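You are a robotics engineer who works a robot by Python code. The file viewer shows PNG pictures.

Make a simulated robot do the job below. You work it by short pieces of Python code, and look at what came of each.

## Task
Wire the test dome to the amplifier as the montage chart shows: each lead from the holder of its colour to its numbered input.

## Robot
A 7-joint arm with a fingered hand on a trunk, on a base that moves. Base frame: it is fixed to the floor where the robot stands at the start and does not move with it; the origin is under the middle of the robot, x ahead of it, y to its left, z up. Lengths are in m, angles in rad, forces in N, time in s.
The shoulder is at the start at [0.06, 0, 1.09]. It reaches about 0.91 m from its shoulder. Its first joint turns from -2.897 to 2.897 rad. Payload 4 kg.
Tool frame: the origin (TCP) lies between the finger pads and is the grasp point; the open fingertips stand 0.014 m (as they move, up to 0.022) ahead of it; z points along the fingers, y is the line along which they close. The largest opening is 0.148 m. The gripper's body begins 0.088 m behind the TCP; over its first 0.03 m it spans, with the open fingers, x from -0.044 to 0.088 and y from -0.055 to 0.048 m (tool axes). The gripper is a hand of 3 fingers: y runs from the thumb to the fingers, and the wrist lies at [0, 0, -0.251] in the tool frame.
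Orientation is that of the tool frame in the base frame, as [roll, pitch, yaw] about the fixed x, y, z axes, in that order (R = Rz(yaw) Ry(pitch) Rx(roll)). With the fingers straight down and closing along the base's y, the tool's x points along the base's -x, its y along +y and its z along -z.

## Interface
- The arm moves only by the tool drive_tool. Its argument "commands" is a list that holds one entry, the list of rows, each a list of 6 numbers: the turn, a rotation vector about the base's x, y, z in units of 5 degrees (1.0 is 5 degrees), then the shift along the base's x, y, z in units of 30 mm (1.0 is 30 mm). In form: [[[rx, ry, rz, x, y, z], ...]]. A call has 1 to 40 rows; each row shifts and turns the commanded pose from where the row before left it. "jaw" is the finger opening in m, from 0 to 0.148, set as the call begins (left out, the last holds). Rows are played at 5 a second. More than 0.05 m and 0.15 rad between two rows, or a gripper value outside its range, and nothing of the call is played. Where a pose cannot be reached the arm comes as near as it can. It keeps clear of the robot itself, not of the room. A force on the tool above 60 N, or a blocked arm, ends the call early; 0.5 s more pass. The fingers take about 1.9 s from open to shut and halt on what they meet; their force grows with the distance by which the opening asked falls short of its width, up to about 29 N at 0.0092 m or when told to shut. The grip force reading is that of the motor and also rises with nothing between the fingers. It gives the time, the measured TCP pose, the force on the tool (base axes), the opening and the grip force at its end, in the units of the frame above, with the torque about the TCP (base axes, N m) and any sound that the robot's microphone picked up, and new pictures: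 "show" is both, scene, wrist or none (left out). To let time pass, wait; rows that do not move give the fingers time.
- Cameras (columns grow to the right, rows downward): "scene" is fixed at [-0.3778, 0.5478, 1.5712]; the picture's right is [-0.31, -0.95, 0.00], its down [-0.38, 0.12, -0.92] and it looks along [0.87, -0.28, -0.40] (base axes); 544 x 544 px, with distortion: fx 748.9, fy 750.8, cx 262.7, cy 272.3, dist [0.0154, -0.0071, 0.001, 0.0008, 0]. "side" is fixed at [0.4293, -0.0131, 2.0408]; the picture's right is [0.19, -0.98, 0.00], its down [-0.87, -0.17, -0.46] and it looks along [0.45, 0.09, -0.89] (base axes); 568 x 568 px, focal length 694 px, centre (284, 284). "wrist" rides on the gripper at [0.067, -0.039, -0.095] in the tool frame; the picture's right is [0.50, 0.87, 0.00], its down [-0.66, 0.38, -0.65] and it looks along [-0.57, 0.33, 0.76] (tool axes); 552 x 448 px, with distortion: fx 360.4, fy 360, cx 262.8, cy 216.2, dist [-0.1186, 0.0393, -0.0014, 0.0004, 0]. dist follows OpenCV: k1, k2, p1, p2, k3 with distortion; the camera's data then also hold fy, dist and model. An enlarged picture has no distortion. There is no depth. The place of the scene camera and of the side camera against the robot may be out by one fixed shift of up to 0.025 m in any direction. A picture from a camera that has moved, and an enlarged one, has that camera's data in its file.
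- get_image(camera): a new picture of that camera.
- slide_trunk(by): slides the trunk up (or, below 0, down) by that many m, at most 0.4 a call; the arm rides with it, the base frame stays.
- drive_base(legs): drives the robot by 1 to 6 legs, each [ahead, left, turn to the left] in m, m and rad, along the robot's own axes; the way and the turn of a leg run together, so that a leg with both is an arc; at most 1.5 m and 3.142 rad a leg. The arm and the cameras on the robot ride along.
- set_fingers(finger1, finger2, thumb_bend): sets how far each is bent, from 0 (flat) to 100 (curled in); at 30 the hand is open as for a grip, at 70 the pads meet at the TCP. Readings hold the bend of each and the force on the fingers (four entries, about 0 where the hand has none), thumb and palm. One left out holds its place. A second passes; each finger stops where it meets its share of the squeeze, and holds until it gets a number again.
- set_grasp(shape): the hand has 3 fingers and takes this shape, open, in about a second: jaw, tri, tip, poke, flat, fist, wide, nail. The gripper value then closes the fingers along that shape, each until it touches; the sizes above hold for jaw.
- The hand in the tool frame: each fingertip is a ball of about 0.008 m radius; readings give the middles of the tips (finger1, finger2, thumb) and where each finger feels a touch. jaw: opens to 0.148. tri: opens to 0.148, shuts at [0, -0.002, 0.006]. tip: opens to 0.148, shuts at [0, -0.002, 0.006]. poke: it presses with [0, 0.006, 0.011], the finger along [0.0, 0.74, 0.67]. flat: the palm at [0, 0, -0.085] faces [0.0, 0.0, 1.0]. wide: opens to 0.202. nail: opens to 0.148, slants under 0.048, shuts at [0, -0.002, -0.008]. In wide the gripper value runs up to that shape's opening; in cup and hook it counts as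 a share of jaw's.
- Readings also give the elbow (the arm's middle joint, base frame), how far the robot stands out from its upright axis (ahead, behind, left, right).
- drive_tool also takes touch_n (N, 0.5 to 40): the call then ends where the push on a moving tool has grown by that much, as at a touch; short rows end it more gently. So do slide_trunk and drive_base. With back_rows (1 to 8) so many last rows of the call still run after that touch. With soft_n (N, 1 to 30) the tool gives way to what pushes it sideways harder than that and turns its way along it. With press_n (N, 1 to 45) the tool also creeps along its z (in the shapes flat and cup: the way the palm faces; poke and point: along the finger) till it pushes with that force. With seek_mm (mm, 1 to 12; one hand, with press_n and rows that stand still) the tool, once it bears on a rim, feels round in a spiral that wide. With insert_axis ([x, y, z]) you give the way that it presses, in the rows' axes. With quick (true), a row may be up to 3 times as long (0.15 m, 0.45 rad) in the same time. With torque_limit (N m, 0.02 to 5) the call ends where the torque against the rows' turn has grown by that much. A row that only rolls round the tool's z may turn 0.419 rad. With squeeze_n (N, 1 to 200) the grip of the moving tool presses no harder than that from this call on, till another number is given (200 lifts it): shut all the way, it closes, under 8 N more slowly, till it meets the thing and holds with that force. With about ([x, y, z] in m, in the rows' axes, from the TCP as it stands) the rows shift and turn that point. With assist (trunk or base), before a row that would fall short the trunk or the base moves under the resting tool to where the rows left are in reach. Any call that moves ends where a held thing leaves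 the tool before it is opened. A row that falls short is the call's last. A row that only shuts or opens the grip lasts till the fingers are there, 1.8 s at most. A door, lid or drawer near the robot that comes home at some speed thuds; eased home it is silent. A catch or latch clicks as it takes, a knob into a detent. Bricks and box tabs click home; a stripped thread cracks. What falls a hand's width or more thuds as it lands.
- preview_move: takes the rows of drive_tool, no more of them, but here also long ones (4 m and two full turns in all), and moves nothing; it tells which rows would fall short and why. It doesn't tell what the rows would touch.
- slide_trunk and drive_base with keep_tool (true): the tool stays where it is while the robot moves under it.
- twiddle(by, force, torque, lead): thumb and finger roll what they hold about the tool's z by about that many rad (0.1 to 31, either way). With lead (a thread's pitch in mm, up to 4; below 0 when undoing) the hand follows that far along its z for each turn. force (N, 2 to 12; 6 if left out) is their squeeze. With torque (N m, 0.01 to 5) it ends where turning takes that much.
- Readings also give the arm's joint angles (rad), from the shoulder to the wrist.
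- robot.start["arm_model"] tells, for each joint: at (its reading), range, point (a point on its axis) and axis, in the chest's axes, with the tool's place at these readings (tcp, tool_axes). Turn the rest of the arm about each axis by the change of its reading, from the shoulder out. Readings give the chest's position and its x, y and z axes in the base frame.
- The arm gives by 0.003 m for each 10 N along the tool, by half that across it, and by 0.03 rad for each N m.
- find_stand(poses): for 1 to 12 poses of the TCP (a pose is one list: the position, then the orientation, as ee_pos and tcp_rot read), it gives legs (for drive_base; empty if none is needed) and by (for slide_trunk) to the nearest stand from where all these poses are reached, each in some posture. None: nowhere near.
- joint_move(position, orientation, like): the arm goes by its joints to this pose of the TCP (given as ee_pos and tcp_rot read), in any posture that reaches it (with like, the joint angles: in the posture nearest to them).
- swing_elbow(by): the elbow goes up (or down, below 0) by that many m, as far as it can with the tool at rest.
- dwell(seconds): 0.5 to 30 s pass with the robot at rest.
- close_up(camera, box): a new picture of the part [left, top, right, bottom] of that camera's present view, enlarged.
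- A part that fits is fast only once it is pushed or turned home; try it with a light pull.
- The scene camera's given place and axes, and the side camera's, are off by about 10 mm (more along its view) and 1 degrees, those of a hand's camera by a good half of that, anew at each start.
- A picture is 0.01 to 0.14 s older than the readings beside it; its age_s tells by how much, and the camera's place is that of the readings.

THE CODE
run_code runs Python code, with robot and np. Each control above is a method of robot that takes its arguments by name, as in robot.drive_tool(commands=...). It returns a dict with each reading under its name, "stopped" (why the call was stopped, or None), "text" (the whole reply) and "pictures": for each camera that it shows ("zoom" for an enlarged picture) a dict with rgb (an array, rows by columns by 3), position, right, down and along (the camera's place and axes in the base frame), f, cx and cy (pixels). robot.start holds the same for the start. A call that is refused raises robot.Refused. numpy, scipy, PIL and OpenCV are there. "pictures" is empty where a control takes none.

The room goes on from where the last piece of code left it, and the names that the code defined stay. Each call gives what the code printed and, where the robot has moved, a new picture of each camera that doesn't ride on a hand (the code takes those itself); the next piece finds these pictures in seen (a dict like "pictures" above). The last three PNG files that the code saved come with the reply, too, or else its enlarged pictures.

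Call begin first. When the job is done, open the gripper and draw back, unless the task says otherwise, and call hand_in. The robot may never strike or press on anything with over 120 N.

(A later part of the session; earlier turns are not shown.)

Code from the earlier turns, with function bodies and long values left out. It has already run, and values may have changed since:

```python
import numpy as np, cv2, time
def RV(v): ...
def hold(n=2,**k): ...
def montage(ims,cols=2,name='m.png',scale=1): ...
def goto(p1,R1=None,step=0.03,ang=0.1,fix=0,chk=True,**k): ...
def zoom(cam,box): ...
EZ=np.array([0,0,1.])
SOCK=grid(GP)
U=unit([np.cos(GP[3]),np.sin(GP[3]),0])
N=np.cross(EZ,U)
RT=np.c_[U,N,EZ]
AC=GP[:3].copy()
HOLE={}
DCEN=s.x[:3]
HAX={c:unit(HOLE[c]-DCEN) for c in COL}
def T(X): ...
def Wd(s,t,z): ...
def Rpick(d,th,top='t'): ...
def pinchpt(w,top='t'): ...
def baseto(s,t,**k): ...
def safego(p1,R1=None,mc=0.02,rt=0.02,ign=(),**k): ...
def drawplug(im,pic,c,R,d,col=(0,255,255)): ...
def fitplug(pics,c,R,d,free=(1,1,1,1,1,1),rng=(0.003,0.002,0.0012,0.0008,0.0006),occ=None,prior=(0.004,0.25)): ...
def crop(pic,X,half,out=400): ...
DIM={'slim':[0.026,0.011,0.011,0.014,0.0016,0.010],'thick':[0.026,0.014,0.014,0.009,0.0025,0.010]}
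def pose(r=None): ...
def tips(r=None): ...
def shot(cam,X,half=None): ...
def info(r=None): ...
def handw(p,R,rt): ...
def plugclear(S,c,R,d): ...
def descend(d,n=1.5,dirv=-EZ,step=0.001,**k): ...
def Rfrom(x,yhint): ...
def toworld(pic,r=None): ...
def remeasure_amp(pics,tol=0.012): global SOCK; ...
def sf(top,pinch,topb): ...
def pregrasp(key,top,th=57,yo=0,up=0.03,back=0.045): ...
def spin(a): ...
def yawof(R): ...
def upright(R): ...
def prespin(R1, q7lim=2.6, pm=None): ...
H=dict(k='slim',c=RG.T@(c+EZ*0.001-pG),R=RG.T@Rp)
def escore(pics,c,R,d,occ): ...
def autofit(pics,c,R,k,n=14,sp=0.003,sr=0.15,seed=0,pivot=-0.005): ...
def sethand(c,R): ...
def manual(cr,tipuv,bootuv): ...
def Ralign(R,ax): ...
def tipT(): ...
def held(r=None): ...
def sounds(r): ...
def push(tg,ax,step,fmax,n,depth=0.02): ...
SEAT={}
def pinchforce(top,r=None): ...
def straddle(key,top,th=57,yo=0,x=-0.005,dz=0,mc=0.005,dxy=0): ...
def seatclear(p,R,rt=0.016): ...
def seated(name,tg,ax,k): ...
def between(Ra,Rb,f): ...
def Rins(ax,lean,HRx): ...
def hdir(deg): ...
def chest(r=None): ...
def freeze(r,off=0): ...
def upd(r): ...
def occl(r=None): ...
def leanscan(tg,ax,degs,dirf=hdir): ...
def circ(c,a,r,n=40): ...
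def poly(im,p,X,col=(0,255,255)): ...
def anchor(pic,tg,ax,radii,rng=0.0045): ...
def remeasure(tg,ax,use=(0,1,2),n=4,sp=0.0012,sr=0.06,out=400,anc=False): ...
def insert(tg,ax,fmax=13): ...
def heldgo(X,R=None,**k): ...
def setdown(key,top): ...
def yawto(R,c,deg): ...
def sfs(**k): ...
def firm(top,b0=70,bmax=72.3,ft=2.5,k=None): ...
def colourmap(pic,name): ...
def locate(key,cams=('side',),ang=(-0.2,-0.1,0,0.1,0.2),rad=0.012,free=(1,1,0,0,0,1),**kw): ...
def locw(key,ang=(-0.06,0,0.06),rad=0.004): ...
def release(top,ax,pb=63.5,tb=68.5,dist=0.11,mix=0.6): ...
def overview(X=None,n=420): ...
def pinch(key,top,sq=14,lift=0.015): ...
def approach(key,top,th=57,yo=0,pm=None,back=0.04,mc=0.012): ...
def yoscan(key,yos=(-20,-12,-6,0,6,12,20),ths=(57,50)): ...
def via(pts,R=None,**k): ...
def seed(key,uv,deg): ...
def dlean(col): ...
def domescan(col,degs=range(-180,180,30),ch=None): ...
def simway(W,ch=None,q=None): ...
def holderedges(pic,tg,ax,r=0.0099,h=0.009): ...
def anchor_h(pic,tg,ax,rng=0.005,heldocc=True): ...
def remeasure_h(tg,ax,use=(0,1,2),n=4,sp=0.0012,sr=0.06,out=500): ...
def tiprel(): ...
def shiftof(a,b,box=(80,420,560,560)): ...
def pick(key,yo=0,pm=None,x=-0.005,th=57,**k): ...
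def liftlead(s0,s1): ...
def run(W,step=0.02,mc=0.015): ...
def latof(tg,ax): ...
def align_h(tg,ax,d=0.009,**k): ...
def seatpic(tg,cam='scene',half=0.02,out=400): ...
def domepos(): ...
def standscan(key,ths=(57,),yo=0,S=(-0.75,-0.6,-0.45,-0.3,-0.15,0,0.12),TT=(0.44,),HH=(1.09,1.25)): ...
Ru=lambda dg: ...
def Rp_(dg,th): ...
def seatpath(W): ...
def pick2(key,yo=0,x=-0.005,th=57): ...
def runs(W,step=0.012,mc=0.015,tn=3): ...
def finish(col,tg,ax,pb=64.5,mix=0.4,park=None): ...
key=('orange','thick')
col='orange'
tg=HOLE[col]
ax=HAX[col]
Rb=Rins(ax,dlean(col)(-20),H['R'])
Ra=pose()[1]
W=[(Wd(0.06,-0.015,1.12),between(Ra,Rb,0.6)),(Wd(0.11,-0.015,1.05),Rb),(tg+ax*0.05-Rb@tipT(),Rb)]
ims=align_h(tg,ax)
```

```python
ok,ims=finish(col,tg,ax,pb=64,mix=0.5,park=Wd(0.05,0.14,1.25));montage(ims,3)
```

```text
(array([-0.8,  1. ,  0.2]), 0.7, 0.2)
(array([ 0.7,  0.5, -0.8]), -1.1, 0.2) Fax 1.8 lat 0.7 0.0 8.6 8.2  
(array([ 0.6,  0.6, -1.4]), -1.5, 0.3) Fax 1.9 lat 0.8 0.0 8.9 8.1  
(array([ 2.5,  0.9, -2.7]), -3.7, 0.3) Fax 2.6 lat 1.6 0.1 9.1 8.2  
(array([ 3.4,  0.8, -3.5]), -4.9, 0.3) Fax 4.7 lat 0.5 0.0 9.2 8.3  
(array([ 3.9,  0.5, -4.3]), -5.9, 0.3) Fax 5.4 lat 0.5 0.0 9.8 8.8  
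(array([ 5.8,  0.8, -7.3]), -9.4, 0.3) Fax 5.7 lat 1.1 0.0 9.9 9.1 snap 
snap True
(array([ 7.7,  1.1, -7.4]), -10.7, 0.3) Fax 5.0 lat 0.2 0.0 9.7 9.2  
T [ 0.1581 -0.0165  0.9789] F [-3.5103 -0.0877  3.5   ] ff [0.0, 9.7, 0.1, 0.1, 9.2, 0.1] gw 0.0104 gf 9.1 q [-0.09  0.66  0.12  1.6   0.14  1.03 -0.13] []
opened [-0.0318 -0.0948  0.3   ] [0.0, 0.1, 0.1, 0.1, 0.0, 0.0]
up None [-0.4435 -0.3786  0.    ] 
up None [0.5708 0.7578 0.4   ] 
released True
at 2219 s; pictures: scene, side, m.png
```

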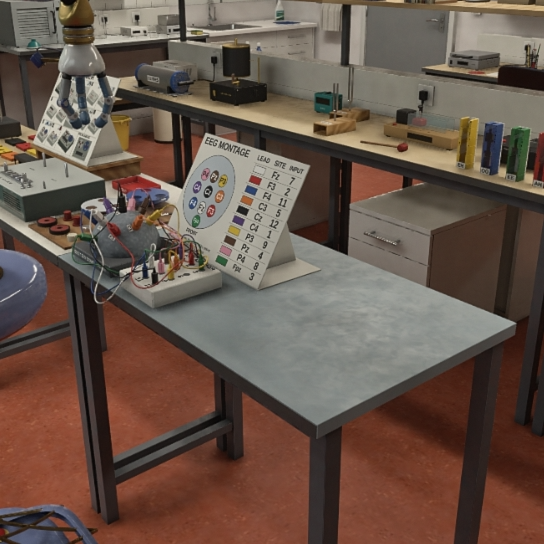

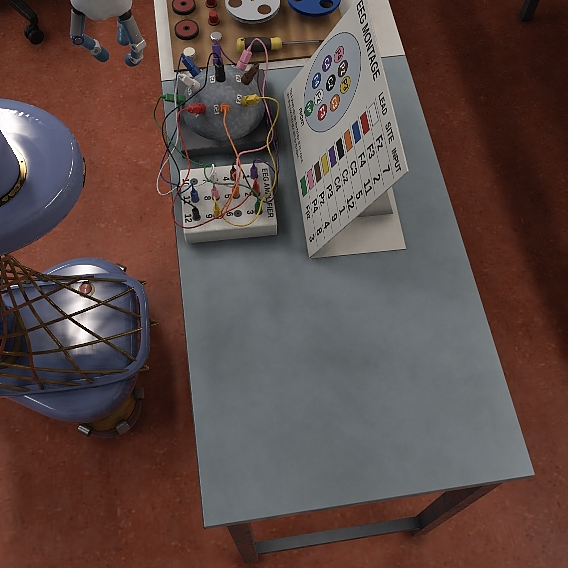

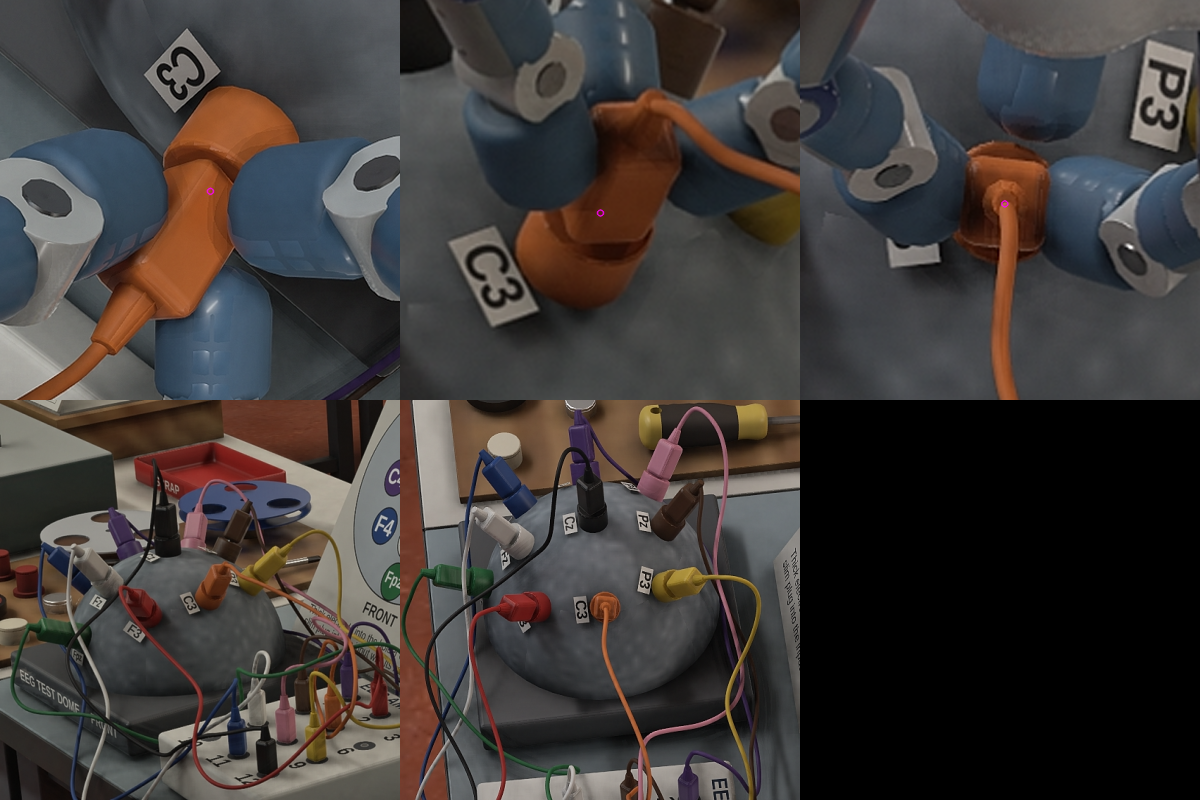

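```python
r=upd(robot.dwell(seconds=5));print(sounds(r))
CH={'white':7,'red':2,'blue':11,'orange':5,'black':12,'purple':1,'yellow':9,'brown':4,'pink':8,'green':3}
amp=[shot('side',AC+EZ*0.015,50),shot('scene',AC+EZ*0.015,48)];dom=[shot('side',DCEN+EZ*0.07,58),shot('scene',DCEN+EZ*0.07,50)]
def gap(pics,tg,ax,k):
    best=(0,)
    for a in np.arange(0,np.pi/2,0.13):
        R=Rfrom(-ax,U+0.01*N)@RV([a,0,0])
        for g in np.arange(-0.001,0.0061,0.0005):
            s=escore(pics,tg+ax*(0.013+g),R,DIM[k],None)
            if s>best[0]:best=(s,g,R)
    return best
ov=[p['rgb'].copy() for p in amp+dom]
for c,n in CH.items():
    a=gap(amp,SOCK[n-1],EZ,'slim');b=gap(dom,HOLE[c],HAX[c],'thick')
    print(c,n,'slim gap %.1f (%.2f)  thick gap %.1f (%.2f)'%(a[1]*1000,a[0],b[1]*1000,b[0]))
montage([np.clip(p['rgb']*1.25,0,255).astype(np.uint8) for p in amp+dom],2)
domepos()
ch=[zoom('side',[270,0,470,260]),zoom('scene',[160,125,325,295])];montage(ch,2,name='chart.png')
```

```text
white 7 slim gap 0.0 (0.52)  thick gap 0.5 (0.50)
red 2 slim gap 1.0 (0.63)  thick gap 0.5 (0.69)
blue 11 slim gap 1.5 (0.67)  thick gap 0.0 (0.66)
orange 5 slim gap 1.0 (0.65)  thick gap 0.0 (0.50)
black 12 slim gap 1.5 (0.63)  thick gap 0.0 (0.52)
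purple 1 slim gap 1.0 (0.74)  thick gap 0.5 (0.59)
yellow 9 slim gap 1.0 (0.62)  thick gap 1.0 (0.70)
brown 4 slim gap 0.0 (0.53)  thick gap 1.0 (0.53)
pink 8 slim gap 0.5 (0.66)  thick gap -1.0 (0.32)
green 3 slim gap 2.0 (0.64)  thick gap -0.5 (0.55)
dome [([-0.8, -0.8], 0.63, 152), None, ([-3.1, 0.4], 0.43, 133), None]
at 2224 s; pictures: scene, side, m.png, chart.png
```

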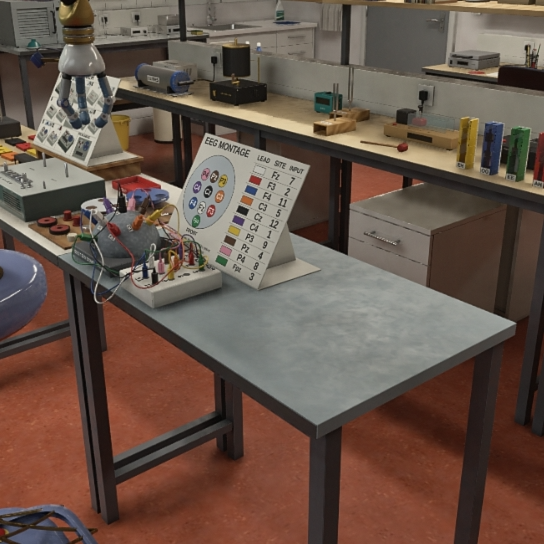

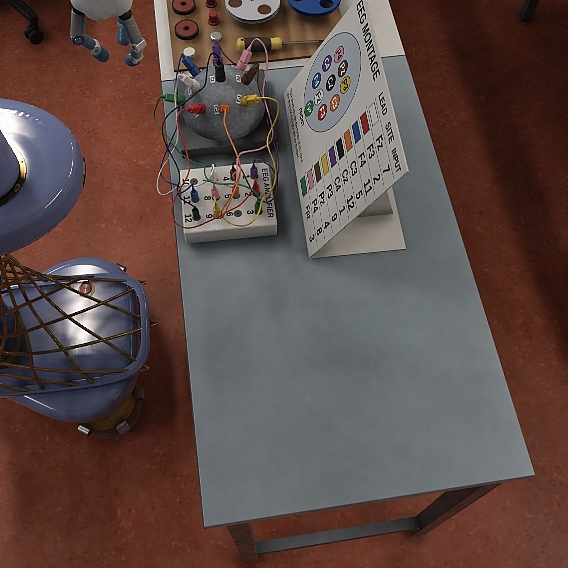

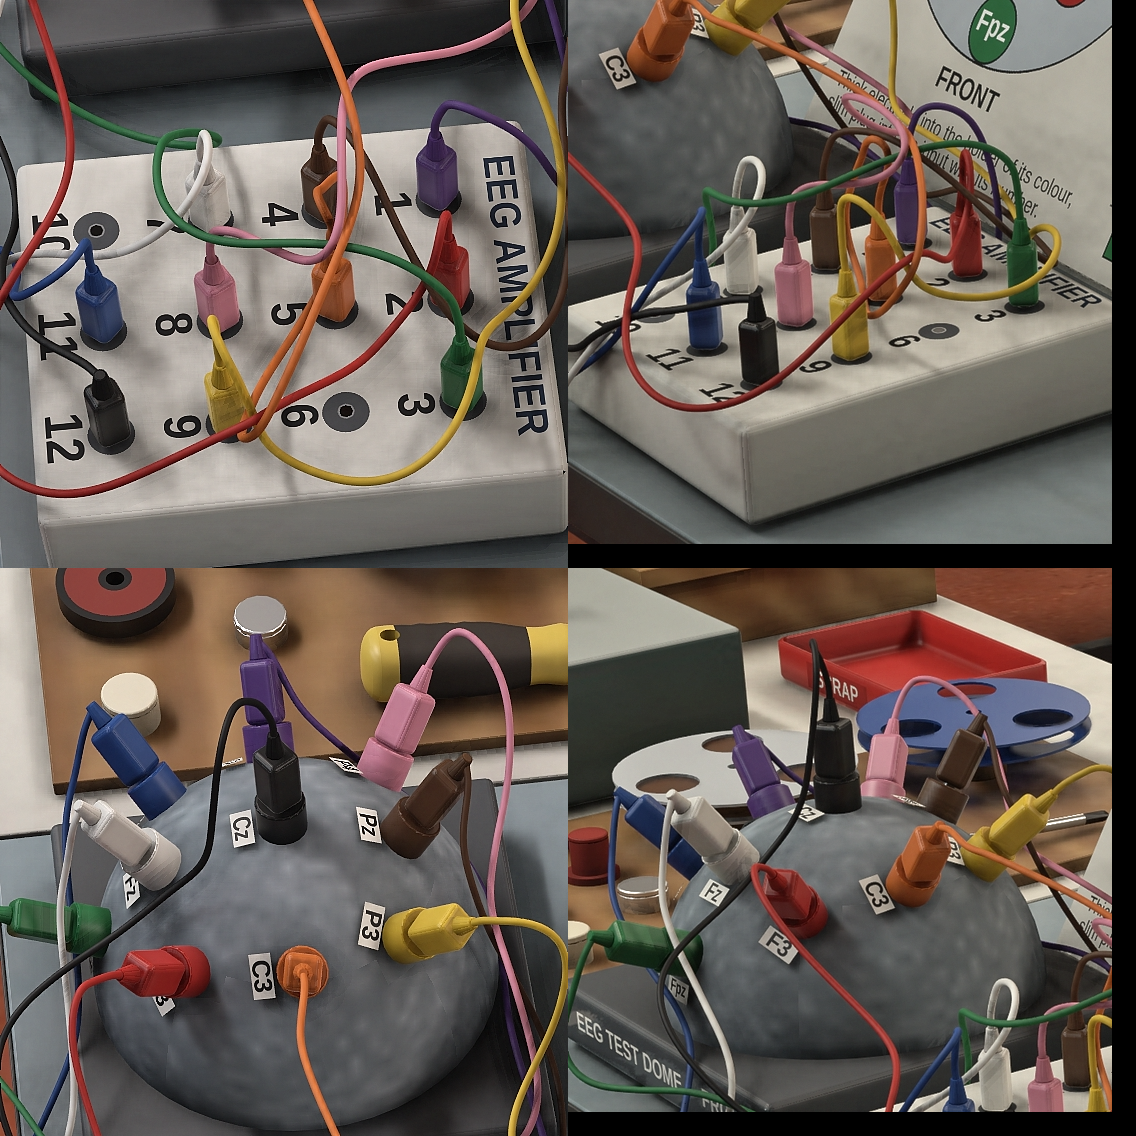

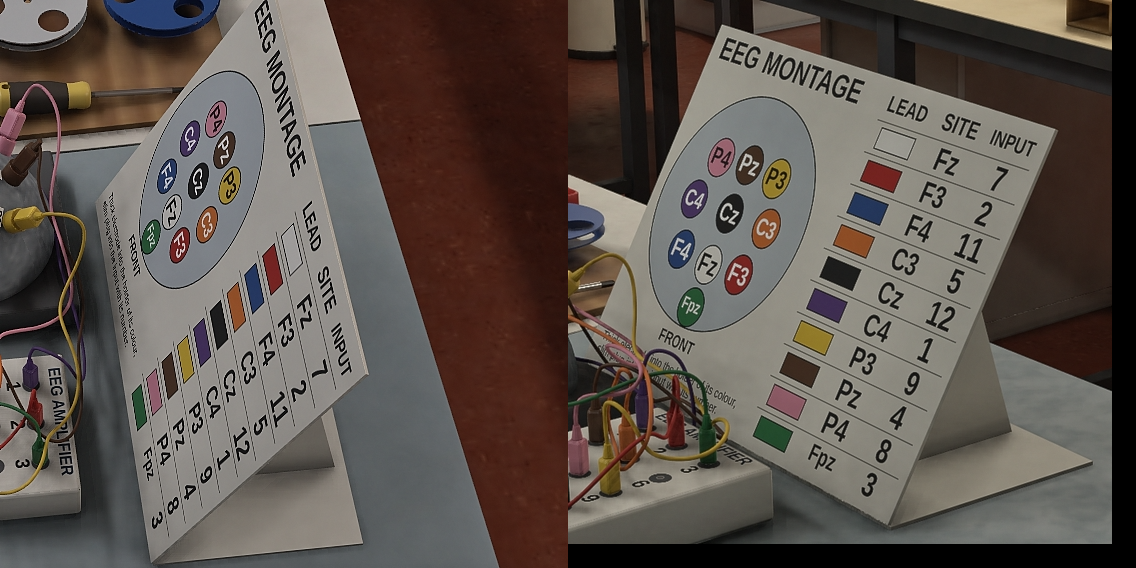

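```python
ims=[]
def finefit(n):
    tg=SOCK[n-1];pics=[crop(shot(cm,tg+EZ*0.012,45),tg+EZ*0.014,0.03,480) for cm in('scene','side')]
    s,g,R=gap(pics,tg,EZ,'slim');c,R,q=fitplug(pics,tg+EZ*(0.013+g),R,DIM['slim'],rng=(0.0012,0.001,0.0008,0.0006))
    return pics,c,R,q
for col_,n in CH.items():
    pics,c_,R_,q=finefit(n);print(col_,n,'offset',(RT.T@(c_-SOCK[n-1]-EZ*0.013)*1000).round(1),'tilt %.1f'%np.degrees(np.arccos(-R_[2,0])),round(q,2))
    if col_ in('green','blue','black','red'):ims.append(np.clip(pics[0]['rgb']*1.5,0,255).astype(np.uint8))
montage(ims,4)
```

```text
white 7 offset [-0.7 -0.   0.2] tilt 1.0 0.93
red 2 offset [-0.5 -0.   0.8] tilt 3.7 0.96
blue 11 offset [-0.1 -0.2  1.7] tilt 1.6 0.97
orange 5 offset [-0.1 -0.2  0.6] tilt 2.4 0.97
black 12 offset [ 0.2 -0.1  2.2] tilt 0.4 0.98
purple 1 offset [-0.6 -0.1  1.4] tilt 1.8 0.97
yellow 9 offset [ 0.3 -0.1  0.4] tilt 3.9 0.95
brown 4 offset [ 1.   0.2 -2. ] tilt 0.7 0.91
pink 8 offset [-0.1 -0.1  0.4] tilt 3.4 0.91
green 3 offset [-0.1 -0.   1.9] tilt 2.2 0.95
at 2224 s; pictures: m.png
```

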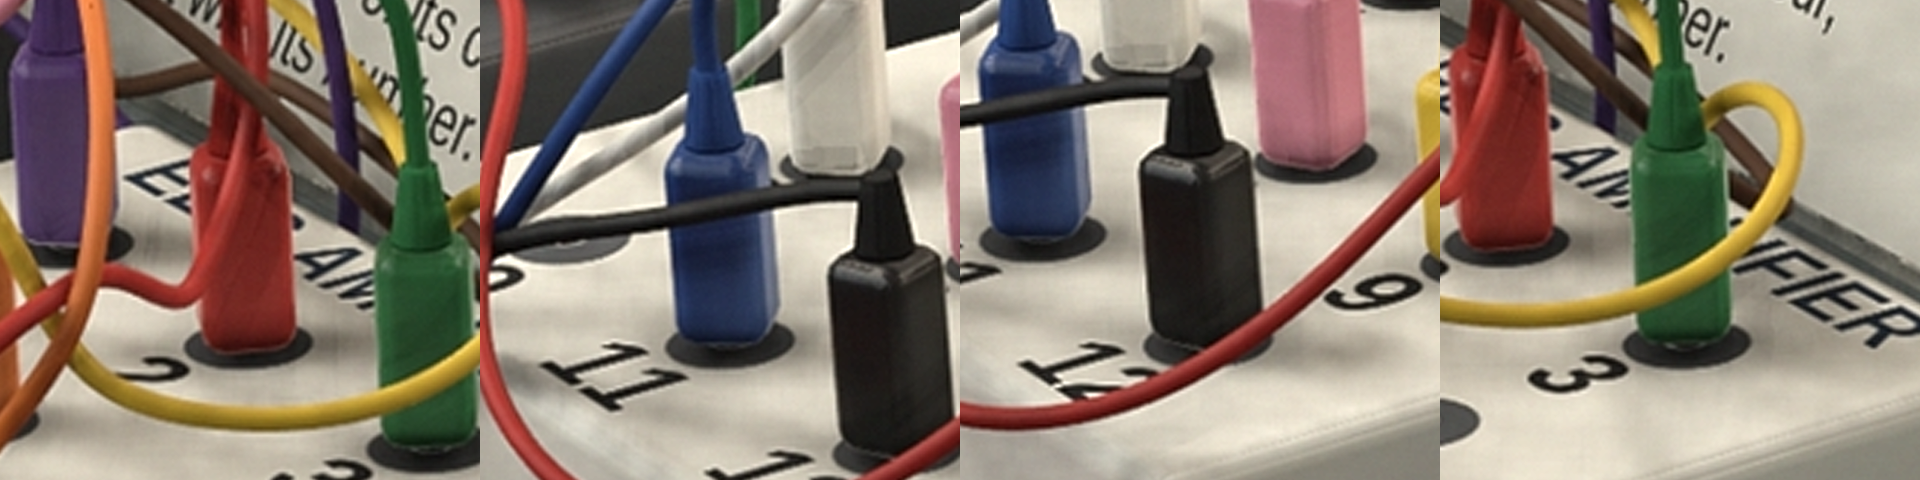

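```python
def over_plug(col_,deg,th=-10,jaw=0.027,dz=0.003):
    n=CH[col_];pics,c,R,q=finefit(n);c=np.r_[SOCK[n-1][:2],c[2]]
    fs=[s_*R[:,i] for i in(1,2) for s_ in(1,-1)];d=max(fs,key=lambda v:v@hdir(deg));print('face dir',np.degrees(np.arctan2(d@N,d@U)).round())
    Rg=Rpick(d,np.radians(th),'f1');p=c+EZ*dz-Rg@pinchpt(0.011,'f1')
    S=handw(p,Rg,0.008+jaw/2);print({k[0]:round(float(v),4) for k,(cc,Rp,kk) in SEAT.items() for v in [plugclear(S,cc,Rp,DIM[kk])] if v<0.015})
    RP.update(col=col_,c=c,R=R,Rg=Rg,p=p,n=n,dz=dz);return p,Rg
RP={}
p,Rg=over_plug('black',205)
prespin(Rg,pm=Wd(-0.05,0.06,1.14));hold(1,jaw=0.027,squeeze_n=12)
safego(p+EZ*0.09,Rg);safego(p+EZ*0.05,Rg,fix=1,step=0.008,touch_n=3,mc=0.01);hold(2);info()
def views(X,half=0.05,out=450,draw=True):
    pics=[crop(shot(cm,X,None if cm!='wrist' else 170),X,half,out) for cm in('wrist','scene','side')];ims=[]
    for o in pics:
        im=np.clip(o['rgb']*1.3,0,255).astype(np.uint8)
        if draw:drawplug(im,o,RP['c'],RP['R'],DIM['slim'])
        ims.append(im)
    return pics,ims
pics,ims=views(RP['c']+EZ*0.015);montage(ims,3)
```

```text
face dir -155.0
{'yellow': 0.0093, 'pink': 0.0143, 'black': 0.0033}
T [-0.0503  0.0597  0.9694] F [-0.2534 -0.2208 -0.24  ] ff [0.0, 0.0, 0.0, 0.0, 0.1, 0.1] gw 0.0258 gf 0.0 q [ 0.09  0.47 -0.25  1.99  0.32  0.84  1.62] []
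at 2235 s; pictures: scene, side, m.png
```

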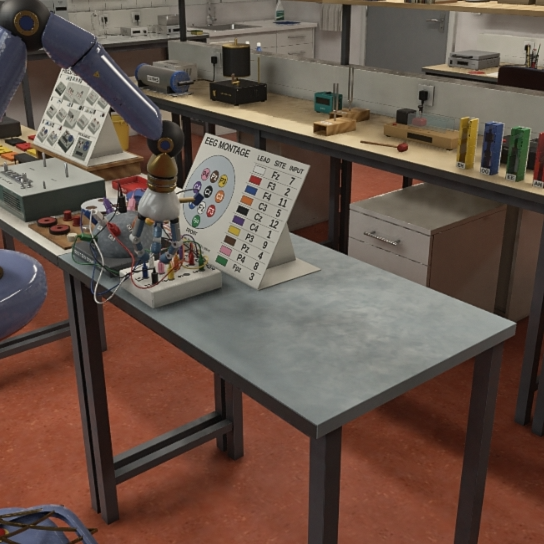

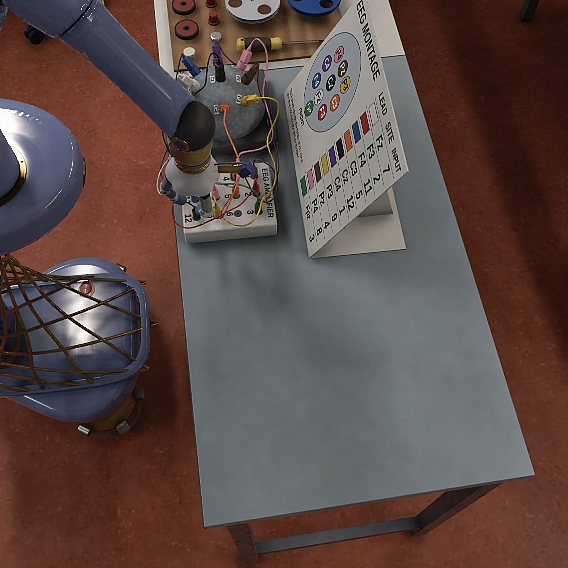

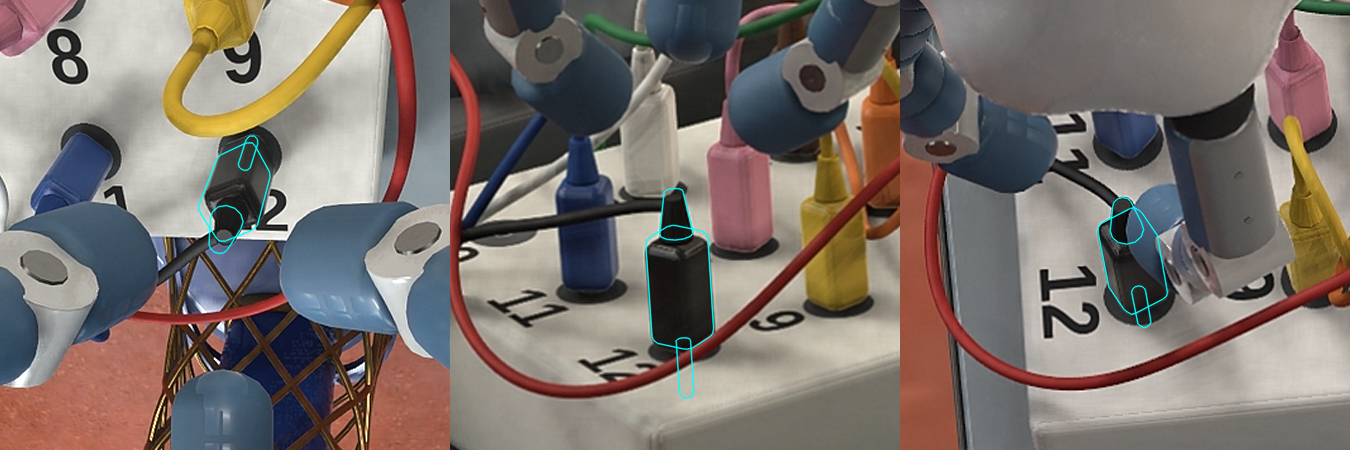

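```python
r=goto(p,Rg,step=0.004,touch_n=3,fix=1);hold(2);info();print(((tips()-RP['c'])@RT*1000).round(1))
pics,ims=views(RP['c']+EZ*0.005,half=0.04);montage(ims,3)
```

```text
T [-0.0516  0.0597  0.9184] F [-0.1738  0.0794 -0.01  ] ff [0.0, 0.0, 0.0, 0.0, 0.0, 0.0] gw 0.0258 gf 0.1 q [ 0.12  0.58 -0.22  2.    0.38  0.72  1.57] []
[[-26.8 -12.1  -2.5]
 [ -6.2  17.4   3.2]
 [  9.8 -15.4   2.9]]
at 2239 s; pictures: scene, side, m.png
```

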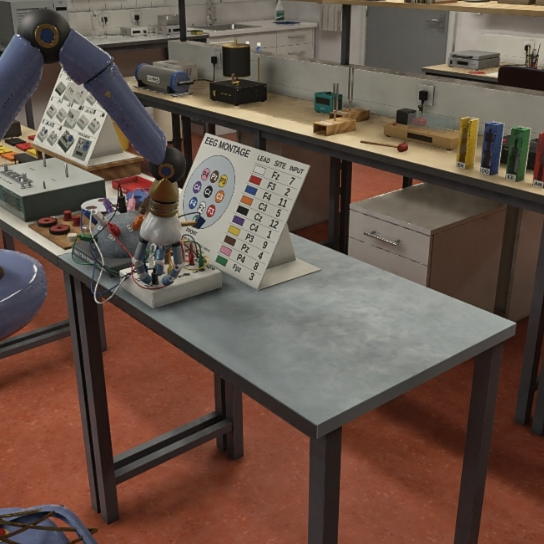

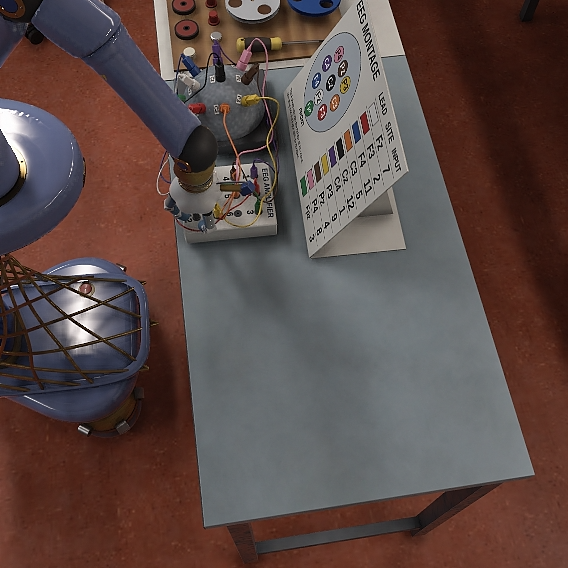

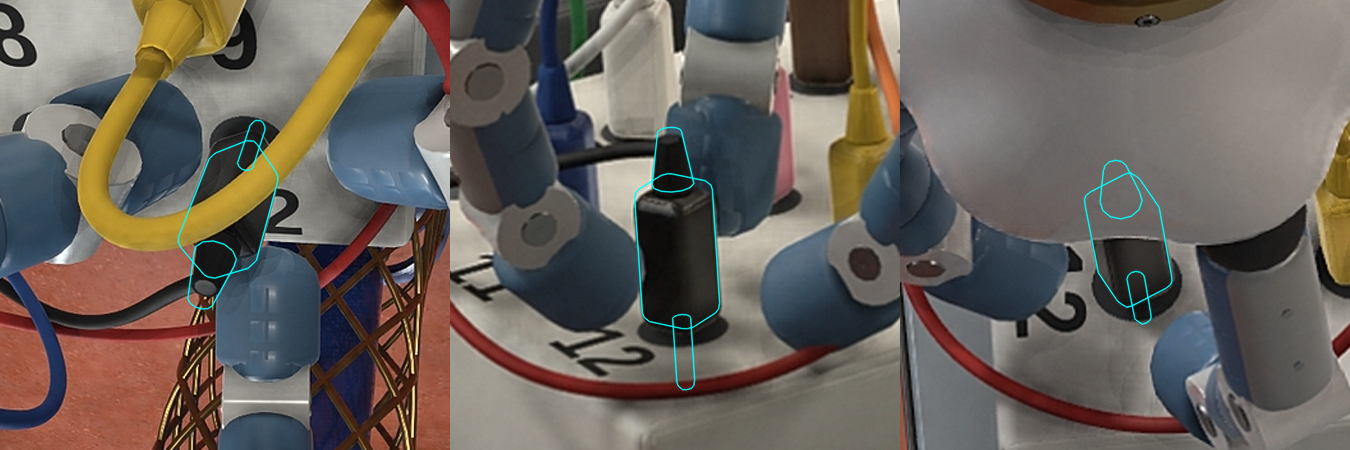

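```python
def seatcrop():return crop(shot('scene',RP['c'],45),SOCK[RP['n']-1]+EZ*0.016,0.03,480)
def grip_seated():
    r=hold(3,jaw=0.016,squeeze_n=14);r=hold(4,jaw=0.0,squeeze_n=14);print('shut',pinchforce('f1'),RT.T@np.array(r['wrist_force']))
    r=upd(robot.set_fingers(finger1=67.5));r=hold(2);print('frozen',pinchforce('f1'),RT.T@np.array(r['mean force'] if 'mean force' in r else r['wrist_force']))
    H['k']='slim';sethand(RP['c'],RP['R'])
def press_seated(fmax=11.5,n=7):
    z0=pose()[0][2]
    for i in range(n):
        r=descend(0.001,20);r=hold(2);F=RT.T@np.array(r['mean force'] if 'mean force' in r else r['wrist_force'])
        print('dz %.1f'%((pose()[0][2]-z0)*1000),F.round(1),r['finger forces'],sounds(r))
        if F[2]>fmax-1.5 or np.linalg.norm(F[:2])>4 or min(pinchforce('f1')[0])<3:break
a0=seatcrop();grip_seated();a1=seatcrop();press_seated();a2=seatcrop()
montage([np.clip(a['rgb']*1.6,0,255).astype(np.uint8) for a in(a0,a1,a2)],3)
```

```text
shut ([9.9, 10.8], 5.7) [1.8026 0.0279 1.3   ]
frozen ([9.1, 10.7], 0.0) [3.2391 0.4424 0.39  ]
hand c [-0.0063 -0.0037  0.0086] x [0.146  0.0965 0.9846] alpha 10.1
dz -0.6 [3.9 0.3 3. ] [0.0, 9.2, 0.0, 0.1, 11.3, 0.0] 
dz -0.1 [ 3.4 -0.5  3.7] [0.0, 9.3, 0.1, 0.1, 11.7, 0.0] 
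dz -0.9 [ 3.3 -0.1  6.2] [0.1, 9.7, 0.1, 0.1, 12.4, 0.1] 
dz -1.5 [4.3 0.3 8.1] [0.1, 10.4, 0.1, 0.0, 12.8, 0.0]
at 2248 s; pictures: scene, side, m.png
```

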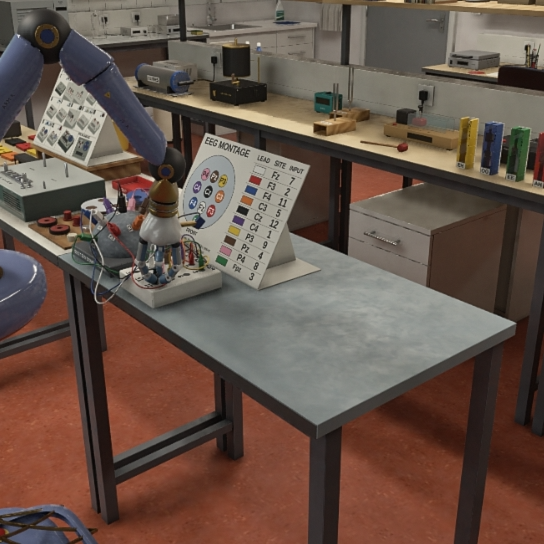

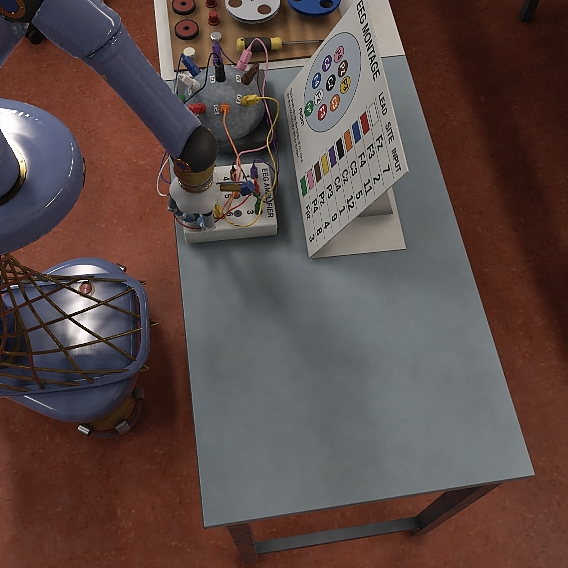

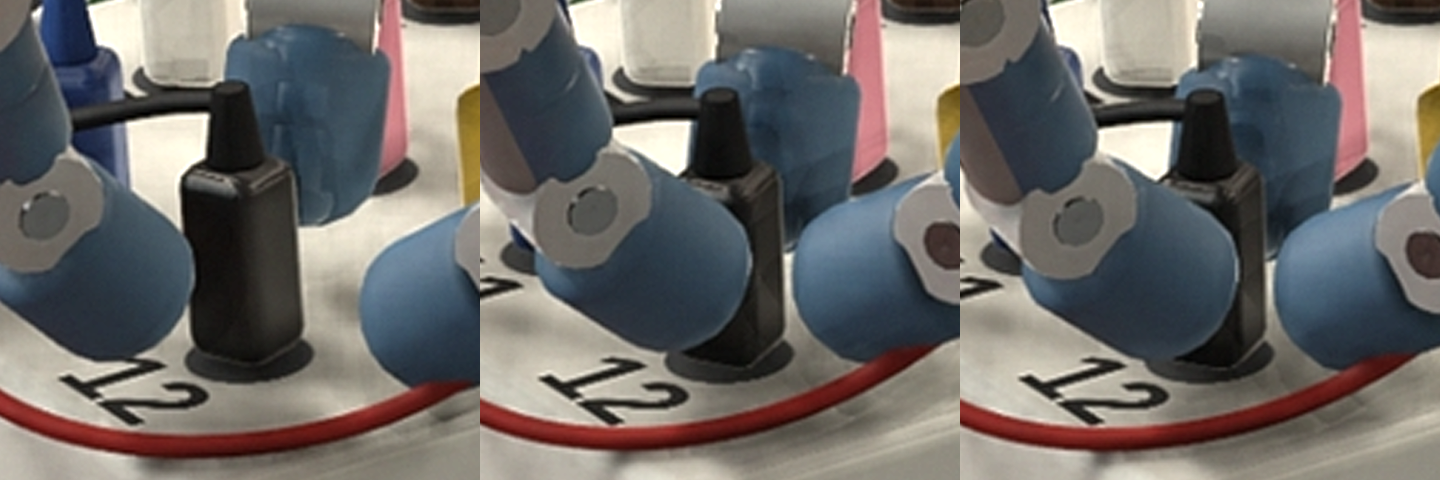

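```python
def Fm():
    r=hold(2);return RT.T@np.array(r['mean force'] if 'mean force' in r else r['wrist_force'])
def relieve(n=3):
    for i in range(n):
        F=Fm()
        if np.linalg.norm(F[:2])<1.5:break
        goto(pose()[0]+RT@np.r_[F[:2],0]*0.0003)
    print('relieved',Fm().round(1))
relieve();press_seated(12,4);a3=seatcrop()
z0=pose()[0][2]
for i in range(9):
    r=descend(0.0008,20,dirv=EZ);F=Fm();print('pull %.1f'%((pose()[0][2]-z0)*1000),F.round(1),sounds(r))
    if F[2]<-2.5:break
a4=seatcrop()
montage([np.clip(a['rgb']*1.6,0,255).astype(np.uint8) for a in(a0,a3,a4)],3)
```

```text
relieved [ 1.9 -0.2  5.4]
dz -0.7 [1.5 0.5 7.5] [0.0, 10.5, 0.1, 0.1, 11.7, 0.0] 
dz -1.2 [ 2.1  0.7 10.8] [0.0, 11.2, 0.0, 0.0, 12.8, 0.0] 
pull 0.4 [1.9 0.8 9.2] 
pull 0.8 [ 3.  -0.1  6.6] 
pull 0.8 [ 2.8 -0.3  6.7] 
pull 0.8 [ 2.7 -0.3  3.8] 
pull 1.5 [ 3.2 -0.8  1.1] 
pull 1.6 [1.6 0.4 0.5] 
pull 2.3 [ 2.2 -0.3 -0.4] 
pull 2.9 [ 2.9  0.1 -0.1] 
pull 2.5 [ 2.9 -0.3 -0.1]
at 2262 s; pictures: scene, side, m.png
```

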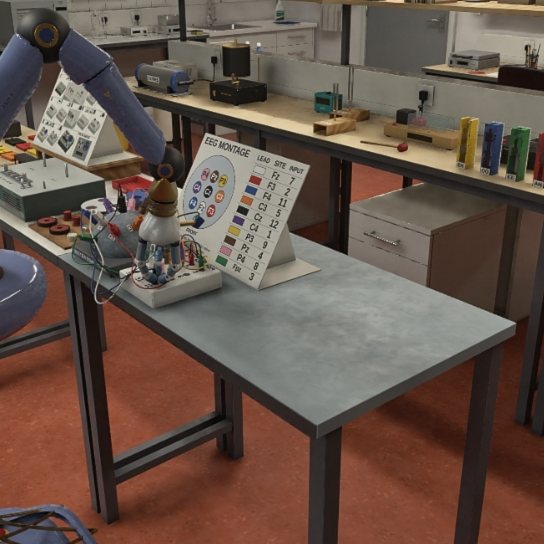

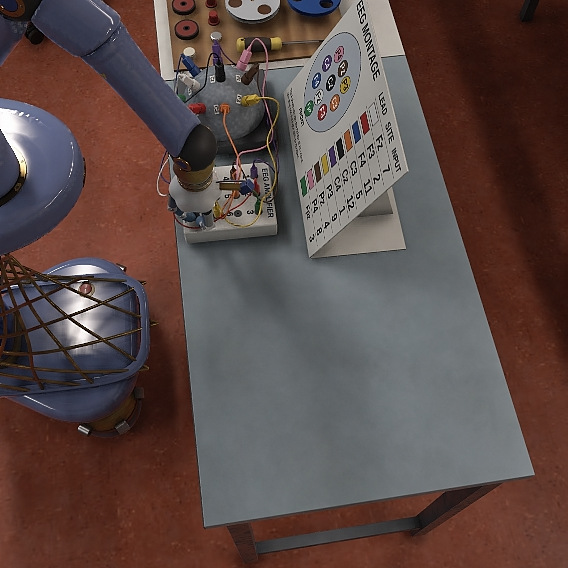

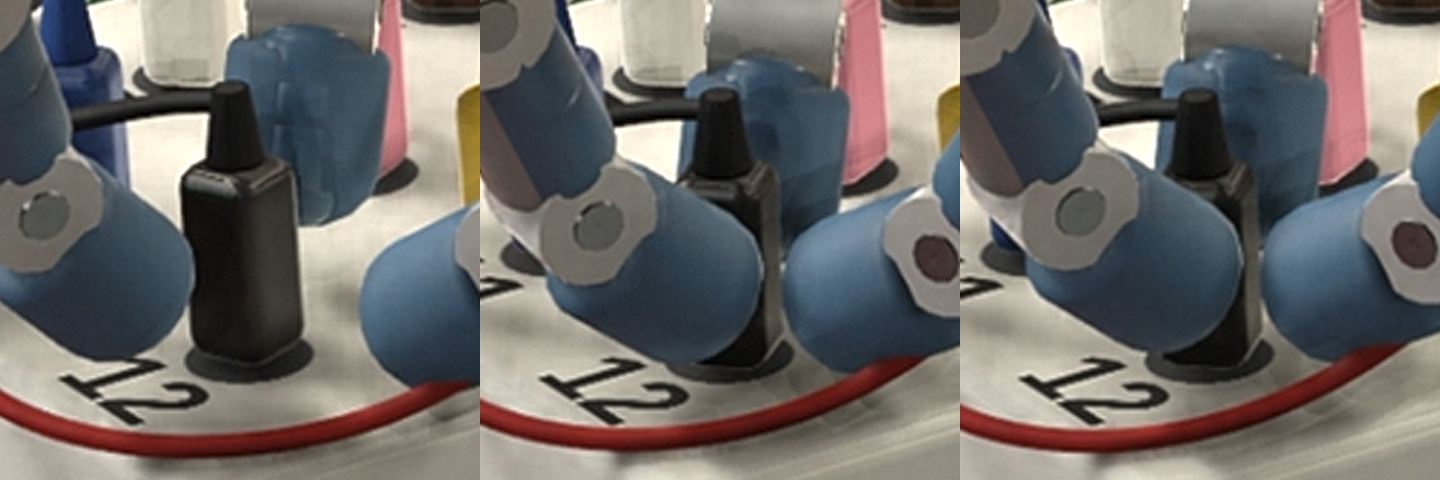

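```python
for i in range(6):
    r=descend(0.0008,20,dirv=EZ);F=Fm();print('pull %.1f'%((pose()[0][2]-z0)*1000),F.round(1),sounds(r))
    if F[2]<-2.5:break
a4=seatcrop();relieve(2);press_seated(10.5,9)
def letgo():
    F=Fm()
    if F[2]>2:goto(pose()[0]+EZ*min(0.0015,F[2]*0.00018))
    r=sf('f1',63.5,63.5);r=hold(1);print('opened',RT.T@np.array(r['wrist_force']),r['finger forces'])
    p0=pose()[0]
    for i in range(2):
        r=descend(0.05-(pose()[0]-p0)[2],3,dirv=EZ,step=0.003);print('up',r['stopped'],RT.T@np.array(r['wrist_force']),sounds(r))
        if not (r['stopped'] and 'left the tool' in r['stopped']):break
    if r['stopped']:return False
    r=descend(0.1,3,dirv=EZ,step=0.005);print('up',r['stopped'],RT.T@np.array(r['wrist_force']),sounds(r));return not r['stopped']
print(letgo());a5=seatcrop()
montage([np.clip(a['rgb']*1.6,0,255).astype(np.uint8) for a in(a0,a4,a5)],3)
```

```text
pull 2.7 [ 1.4 -0.1 -1.2] 
pull 4.3 [ 2.1 -0.2 -3. ] 
relieved [ 0.9  0.  -2. ]
dz 0.0 [ 1.3 -0.2 -2.2] [0.0, 8.5, 0.0, 0.1, 9.0, 0.0] 
dz 0.0 [ 1.2 -0.2 -1.3] [0.0, 8.4, 0.1, 0.0, 9.7, 0.1] 
dz 0.0 [-0.1  0.  -0.2] [0.0, 9.0, 0.1, 0.0, 9.2, 0.0] 
dz -0.9 [0.4 0.6 1. ] [0.1, 9.5, 0.0, 0.1, 9.6, 0.0] 
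dz -1.1 [0.8 0.4 2.6] [0.1, 9.9, 0.0, 0.1, 10.4, 0.1] 
dz -1.9 [0.3 0.8 5.2] [0.0, 10.4, 0.1, 0.0, 10.8, 0.0] 
dz -2.7 [1.1 0.4 6.8] [0.0, 10.7, 0.0, 0.0, 11.4, 0.0] 
dz -3.0 [ 1.9 -0.6  8.6] [0.1, 10.5, 0.1, 0.0, 12.5, 0.0] 
dz -3.7 [ 1.5  0.7 10.9] [0.0, 11.6, 0.0, 0.0, 12.6, 0.0] 
opened [-0.2539 -0.4422 -0.5   ] [0.0, 0.0, 0.0, 0.1, 0.1, 0.0]
up None [ 0.2838 -0.4117 -0.8   ] 
up None [0.7935 1.4214 0.2   ] 
True
at 2287 s; pictures: scene, side, m.png
```

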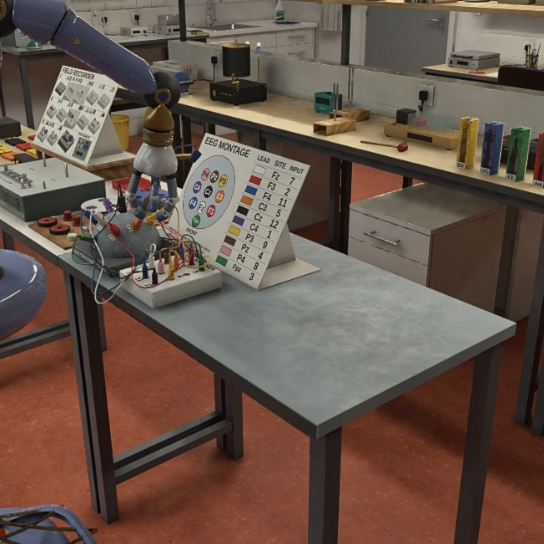

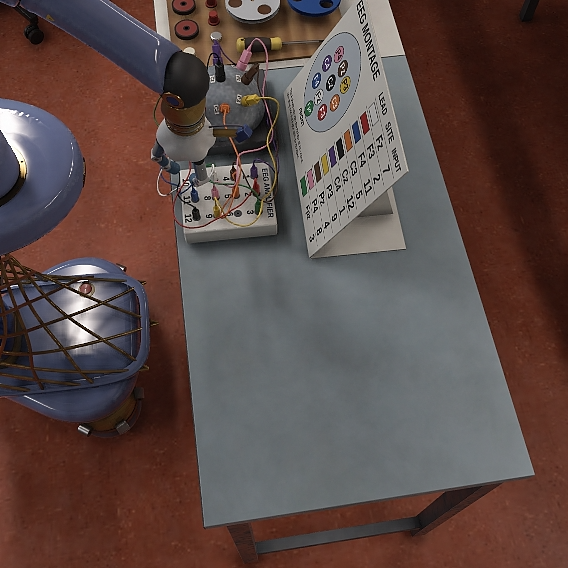

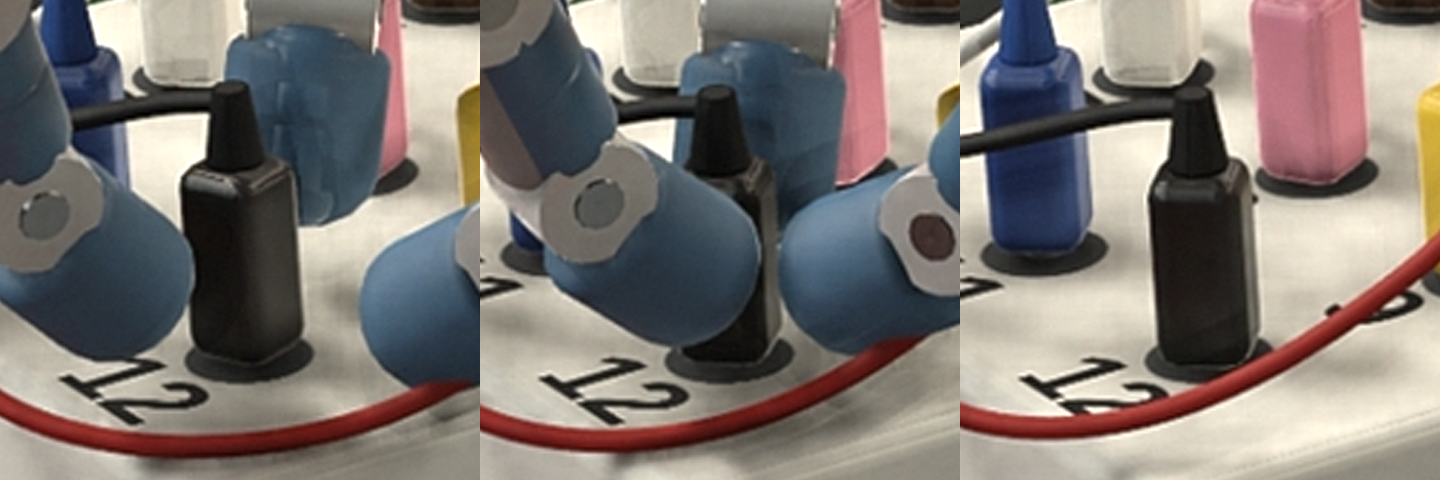

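```python
safego(pose()[0]+EZ*0.1,upright(pose()[1]));safego(Wd(-0.02,0.12,1.25));hold(6,jaw=0.10,squeeze_n=200)
r=baseto(0.03,0.66);r=upd(robot.dwell(seconds=4));print(sounds(r));info()
amp=[shot('side',AC+EZ*0.015,50),shot('scene',AC+EZ*0.015,48)];dom=[shot('side',DCEN+EZ*0.07,62),shot('scene',DCEN+EZ*0.07,54)]
for c,n in CH.items():
    a=gap(amp,SOCK[n-1],EZ,'slim');b=gap(dom,HOLE[c],HAX[c],'thick');print(c,n,'slim gap %.1f  thick gap %.1f'%(a[1]*1000,b[1]*1000))
print([anchor(amp[0],SOCK[i],EZ,(0.008,))[1] for i in (5,9)])
montage([np.clip(p['rgb']*1.25,0,255).astype(np.uint8) for p in amp+dom],2)
st=robot.start['pictures'];montage([st['side'],robot.get_image(camera='side')['pictures']['side']],2,name='cmp.png') if 'side' in st else print(st.keys())
```

```text
T [-0.0231  0.2797  1.2496] F [-0.0064 -0.0506  0.08  ] ff [0.0, 0.0, 0.1, 0.0, 0.1, 0.0] gw 0.0986 gf 0.0 q [-0.12 -0.11 -0.26  1.77 -0.03  1.48  2.05] []
white 7 slim gap 0.0  thick gap 0.5
red 2 slim gap 0.0  thick gap 0.5
blue 11 slim gap 1.5  thick gap 0.0
orange 5 slim gap 1.0  thick gap -1.0
black 12 slim gap 0.5  thick gap 0.0
purple 1 slim gap 1.0  thick gap 0.5
yellow 9 slim gap 1.0  thick gap 1.0
brown 4 slim gap 0.5  thick gap 1.0
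pink 8 slim gap 0.5  thick gap -1.0
green 3 slim gap 2.0  thick gap 0.5
[([0.0, 0.0], 0.99, 60), ([0.0, 0.0], 0.91, 60)]
at 2298 s; pictures: scene, side, m.png, cmp.png
```

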